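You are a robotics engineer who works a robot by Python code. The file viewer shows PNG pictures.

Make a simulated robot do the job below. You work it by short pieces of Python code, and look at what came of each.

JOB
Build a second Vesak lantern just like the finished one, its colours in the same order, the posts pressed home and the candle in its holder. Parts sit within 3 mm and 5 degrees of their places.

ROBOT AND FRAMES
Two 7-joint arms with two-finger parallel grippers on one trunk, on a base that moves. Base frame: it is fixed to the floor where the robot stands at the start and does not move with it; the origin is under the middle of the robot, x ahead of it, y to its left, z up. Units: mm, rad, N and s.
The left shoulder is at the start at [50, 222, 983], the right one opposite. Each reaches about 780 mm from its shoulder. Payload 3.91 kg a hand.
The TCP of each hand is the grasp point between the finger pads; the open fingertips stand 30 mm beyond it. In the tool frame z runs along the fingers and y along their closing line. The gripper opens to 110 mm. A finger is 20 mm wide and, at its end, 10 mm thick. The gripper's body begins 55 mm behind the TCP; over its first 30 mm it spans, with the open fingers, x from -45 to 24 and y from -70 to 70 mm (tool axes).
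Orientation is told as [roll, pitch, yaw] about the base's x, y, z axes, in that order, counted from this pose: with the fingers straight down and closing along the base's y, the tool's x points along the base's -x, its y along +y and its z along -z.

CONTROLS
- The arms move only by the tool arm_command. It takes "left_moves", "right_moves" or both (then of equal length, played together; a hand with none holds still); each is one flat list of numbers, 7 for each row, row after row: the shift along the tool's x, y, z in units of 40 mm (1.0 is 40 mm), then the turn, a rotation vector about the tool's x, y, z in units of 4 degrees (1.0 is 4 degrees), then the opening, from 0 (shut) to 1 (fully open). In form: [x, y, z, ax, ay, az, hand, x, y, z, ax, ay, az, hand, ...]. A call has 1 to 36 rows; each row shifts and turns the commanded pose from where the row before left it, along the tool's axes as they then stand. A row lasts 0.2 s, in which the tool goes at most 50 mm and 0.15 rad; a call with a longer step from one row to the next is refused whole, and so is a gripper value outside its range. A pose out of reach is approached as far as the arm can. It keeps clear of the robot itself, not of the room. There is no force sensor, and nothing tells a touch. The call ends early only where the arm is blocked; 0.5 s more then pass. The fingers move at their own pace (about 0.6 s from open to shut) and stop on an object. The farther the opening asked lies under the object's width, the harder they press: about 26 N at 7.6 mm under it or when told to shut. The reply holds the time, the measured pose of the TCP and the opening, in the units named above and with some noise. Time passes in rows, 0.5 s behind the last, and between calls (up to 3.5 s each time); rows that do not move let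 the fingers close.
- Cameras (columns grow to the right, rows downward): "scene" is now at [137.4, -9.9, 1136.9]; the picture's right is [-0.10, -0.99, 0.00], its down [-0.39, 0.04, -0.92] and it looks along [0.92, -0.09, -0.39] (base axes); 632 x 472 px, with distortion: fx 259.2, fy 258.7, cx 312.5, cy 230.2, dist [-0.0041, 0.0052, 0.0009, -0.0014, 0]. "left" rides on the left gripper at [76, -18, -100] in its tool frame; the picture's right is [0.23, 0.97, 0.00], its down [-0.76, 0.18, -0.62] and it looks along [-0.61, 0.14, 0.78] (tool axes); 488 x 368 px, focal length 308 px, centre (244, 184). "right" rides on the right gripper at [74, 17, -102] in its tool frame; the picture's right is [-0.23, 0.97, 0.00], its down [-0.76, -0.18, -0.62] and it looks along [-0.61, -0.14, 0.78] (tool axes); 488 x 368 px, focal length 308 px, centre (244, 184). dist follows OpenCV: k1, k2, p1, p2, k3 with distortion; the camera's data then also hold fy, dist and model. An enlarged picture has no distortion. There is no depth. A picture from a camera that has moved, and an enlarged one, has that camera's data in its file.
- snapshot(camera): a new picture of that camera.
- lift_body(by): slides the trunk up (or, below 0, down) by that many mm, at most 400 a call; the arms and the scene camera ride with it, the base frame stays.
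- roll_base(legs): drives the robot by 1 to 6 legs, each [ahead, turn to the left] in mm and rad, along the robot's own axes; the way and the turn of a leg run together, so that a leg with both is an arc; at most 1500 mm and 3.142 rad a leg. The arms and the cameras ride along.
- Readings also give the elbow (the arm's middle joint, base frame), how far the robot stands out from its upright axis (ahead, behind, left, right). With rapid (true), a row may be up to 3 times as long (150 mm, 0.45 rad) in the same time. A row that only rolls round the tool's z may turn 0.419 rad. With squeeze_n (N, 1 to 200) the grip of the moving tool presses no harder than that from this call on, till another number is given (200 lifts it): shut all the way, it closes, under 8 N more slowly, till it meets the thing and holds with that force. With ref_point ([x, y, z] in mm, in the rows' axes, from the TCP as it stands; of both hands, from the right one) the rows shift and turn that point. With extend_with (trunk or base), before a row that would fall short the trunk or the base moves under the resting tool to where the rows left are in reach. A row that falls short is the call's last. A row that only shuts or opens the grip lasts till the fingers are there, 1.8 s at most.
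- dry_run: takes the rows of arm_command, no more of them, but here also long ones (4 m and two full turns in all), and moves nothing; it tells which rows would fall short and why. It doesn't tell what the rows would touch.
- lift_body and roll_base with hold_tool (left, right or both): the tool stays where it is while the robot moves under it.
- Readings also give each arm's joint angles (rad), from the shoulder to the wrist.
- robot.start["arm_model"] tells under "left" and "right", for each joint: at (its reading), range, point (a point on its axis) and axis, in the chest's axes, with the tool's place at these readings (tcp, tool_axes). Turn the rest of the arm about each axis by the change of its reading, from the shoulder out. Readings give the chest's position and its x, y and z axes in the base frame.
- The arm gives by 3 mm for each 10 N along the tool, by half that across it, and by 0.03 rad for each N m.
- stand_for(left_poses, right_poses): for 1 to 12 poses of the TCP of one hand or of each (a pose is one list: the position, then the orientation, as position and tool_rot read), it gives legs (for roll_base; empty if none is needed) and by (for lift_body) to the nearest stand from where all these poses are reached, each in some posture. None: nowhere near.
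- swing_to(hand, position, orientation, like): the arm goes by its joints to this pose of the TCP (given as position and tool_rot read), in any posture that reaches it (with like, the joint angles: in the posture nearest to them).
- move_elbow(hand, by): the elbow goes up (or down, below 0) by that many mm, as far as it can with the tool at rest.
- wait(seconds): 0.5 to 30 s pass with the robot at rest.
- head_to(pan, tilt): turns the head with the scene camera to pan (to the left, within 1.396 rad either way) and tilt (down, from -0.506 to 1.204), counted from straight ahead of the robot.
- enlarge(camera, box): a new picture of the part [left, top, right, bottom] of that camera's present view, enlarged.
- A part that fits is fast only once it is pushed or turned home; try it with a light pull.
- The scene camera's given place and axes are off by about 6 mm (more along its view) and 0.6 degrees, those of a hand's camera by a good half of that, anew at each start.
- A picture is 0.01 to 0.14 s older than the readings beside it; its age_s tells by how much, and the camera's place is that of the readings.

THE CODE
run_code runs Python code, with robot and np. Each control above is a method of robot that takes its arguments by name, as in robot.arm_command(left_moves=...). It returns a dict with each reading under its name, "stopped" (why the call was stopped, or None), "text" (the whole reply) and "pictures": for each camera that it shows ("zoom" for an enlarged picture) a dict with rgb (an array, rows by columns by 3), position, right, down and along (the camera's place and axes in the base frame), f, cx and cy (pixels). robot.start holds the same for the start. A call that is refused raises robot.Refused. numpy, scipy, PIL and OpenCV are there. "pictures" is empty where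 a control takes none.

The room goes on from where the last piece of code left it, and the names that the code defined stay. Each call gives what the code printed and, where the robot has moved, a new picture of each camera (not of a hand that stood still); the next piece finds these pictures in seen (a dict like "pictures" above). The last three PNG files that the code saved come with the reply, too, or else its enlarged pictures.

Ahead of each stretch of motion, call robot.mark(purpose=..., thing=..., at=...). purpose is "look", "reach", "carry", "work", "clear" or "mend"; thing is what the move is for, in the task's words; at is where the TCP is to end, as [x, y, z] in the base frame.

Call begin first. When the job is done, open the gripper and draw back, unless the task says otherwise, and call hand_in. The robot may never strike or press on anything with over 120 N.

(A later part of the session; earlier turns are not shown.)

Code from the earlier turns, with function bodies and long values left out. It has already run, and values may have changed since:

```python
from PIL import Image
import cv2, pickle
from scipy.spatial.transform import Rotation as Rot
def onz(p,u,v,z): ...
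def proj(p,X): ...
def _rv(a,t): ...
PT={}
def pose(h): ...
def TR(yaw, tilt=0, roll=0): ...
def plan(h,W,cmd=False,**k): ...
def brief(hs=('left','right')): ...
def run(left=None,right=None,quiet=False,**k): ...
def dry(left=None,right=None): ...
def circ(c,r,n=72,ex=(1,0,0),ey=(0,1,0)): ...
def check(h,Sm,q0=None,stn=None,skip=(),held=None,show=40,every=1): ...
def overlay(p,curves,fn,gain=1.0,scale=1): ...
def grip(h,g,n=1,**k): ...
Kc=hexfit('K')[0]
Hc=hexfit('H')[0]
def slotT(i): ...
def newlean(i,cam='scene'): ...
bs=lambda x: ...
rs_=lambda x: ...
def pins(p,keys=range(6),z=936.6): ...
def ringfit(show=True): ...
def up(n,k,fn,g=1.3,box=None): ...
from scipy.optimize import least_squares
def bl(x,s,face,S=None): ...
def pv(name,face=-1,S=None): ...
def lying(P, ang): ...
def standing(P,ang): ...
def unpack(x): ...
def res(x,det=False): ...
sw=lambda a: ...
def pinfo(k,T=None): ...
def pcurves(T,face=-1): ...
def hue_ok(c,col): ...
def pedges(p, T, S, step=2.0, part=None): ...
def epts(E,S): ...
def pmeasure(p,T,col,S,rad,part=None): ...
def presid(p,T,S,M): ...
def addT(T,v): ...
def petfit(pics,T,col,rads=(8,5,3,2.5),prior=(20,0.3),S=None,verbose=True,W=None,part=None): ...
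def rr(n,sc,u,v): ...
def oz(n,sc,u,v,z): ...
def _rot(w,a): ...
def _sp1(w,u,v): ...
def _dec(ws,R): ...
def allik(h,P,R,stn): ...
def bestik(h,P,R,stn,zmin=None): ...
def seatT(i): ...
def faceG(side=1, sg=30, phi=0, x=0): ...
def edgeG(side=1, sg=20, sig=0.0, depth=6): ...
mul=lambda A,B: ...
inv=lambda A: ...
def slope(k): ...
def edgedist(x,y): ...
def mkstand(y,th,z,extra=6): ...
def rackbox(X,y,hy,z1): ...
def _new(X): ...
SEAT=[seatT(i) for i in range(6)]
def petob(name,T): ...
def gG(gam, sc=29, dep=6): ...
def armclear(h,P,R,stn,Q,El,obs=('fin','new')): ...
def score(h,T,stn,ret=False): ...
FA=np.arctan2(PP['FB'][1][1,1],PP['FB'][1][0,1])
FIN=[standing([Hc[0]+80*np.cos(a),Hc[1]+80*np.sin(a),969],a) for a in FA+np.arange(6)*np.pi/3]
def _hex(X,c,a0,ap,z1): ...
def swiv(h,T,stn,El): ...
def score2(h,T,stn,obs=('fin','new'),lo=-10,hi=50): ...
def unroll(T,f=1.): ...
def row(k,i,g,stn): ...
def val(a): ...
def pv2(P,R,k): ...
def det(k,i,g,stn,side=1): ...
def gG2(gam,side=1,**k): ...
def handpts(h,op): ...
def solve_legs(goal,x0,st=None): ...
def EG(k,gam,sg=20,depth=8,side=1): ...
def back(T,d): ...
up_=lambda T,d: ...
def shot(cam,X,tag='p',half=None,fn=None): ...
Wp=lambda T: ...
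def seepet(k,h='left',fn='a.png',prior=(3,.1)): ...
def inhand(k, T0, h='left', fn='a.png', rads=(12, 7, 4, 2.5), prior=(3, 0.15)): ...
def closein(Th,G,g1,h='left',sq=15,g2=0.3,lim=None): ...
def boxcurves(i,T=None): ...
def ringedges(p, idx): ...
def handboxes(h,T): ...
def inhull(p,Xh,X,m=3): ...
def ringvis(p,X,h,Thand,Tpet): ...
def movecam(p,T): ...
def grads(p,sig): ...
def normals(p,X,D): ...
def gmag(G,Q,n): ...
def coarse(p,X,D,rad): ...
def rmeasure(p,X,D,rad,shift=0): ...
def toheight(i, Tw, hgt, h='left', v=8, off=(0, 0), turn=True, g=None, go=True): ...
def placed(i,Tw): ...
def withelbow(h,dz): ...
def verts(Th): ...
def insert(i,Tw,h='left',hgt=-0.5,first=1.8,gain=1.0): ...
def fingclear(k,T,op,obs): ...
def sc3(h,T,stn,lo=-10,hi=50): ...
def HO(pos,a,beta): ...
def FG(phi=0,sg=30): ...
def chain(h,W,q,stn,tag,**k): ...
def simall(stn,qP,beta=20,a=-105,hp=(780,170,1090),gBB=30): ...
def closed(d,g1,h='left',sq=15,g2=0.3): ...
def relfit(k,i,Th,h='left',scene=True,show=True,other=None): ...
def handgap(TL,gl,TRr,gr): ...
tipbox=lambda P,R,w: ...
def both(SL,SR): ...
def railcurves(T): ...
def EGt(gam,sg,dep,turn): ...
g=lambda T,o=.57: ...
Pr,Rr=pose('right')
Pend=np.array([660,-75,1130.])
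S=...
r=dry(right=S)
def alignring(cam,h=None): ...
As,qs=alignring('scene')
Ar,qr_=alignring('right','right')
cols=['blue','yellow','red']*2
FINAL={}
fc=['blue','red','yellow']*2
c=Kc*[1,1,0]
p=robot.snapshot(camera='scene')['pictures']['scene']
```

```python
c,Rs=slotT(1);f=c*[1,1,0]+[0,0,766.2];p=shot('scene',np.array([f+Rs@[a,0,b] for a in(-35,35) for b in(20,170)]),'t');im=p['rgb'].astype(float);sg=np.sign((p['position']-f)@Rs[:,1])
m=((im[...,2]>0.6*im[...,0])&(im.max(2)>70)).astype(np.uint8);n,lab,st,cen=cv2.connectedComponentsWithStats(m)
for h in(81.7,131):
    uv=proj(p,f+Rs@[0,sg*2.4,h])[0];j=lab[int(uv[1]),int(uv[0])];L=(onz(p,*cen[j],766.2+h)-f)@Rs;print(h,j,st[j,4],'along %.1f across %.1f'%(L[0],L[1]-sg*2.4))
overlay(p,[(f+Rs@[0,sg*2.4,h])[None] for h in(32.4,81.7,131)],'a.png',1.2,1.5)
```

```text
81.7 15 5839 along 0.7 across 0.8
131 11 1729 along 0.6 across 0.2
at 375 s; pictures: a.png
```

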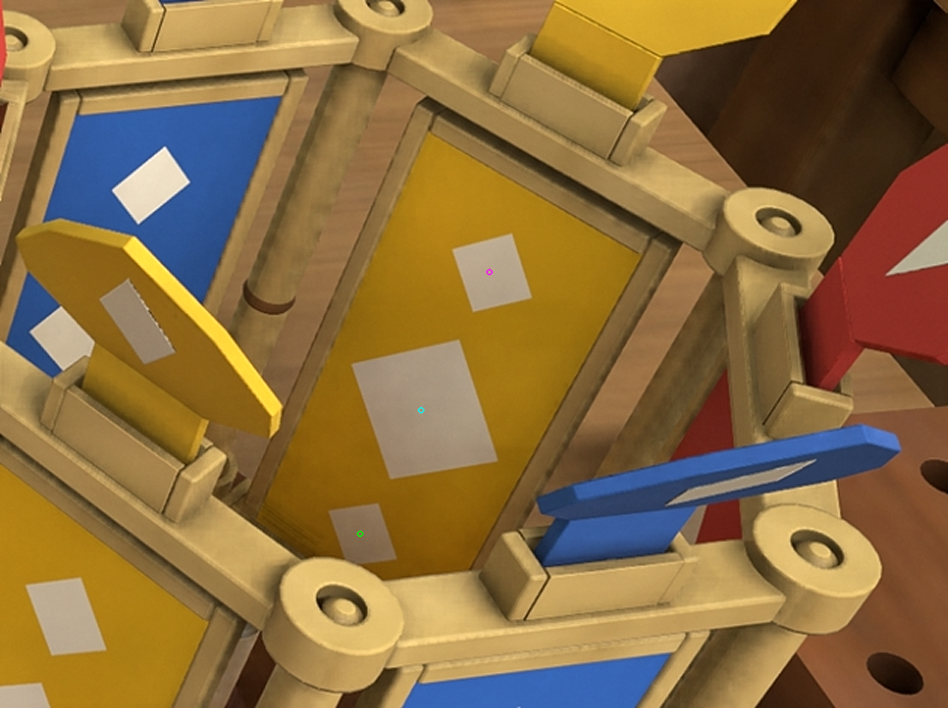

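Request:
hand_in()

```text
Handed in.
```

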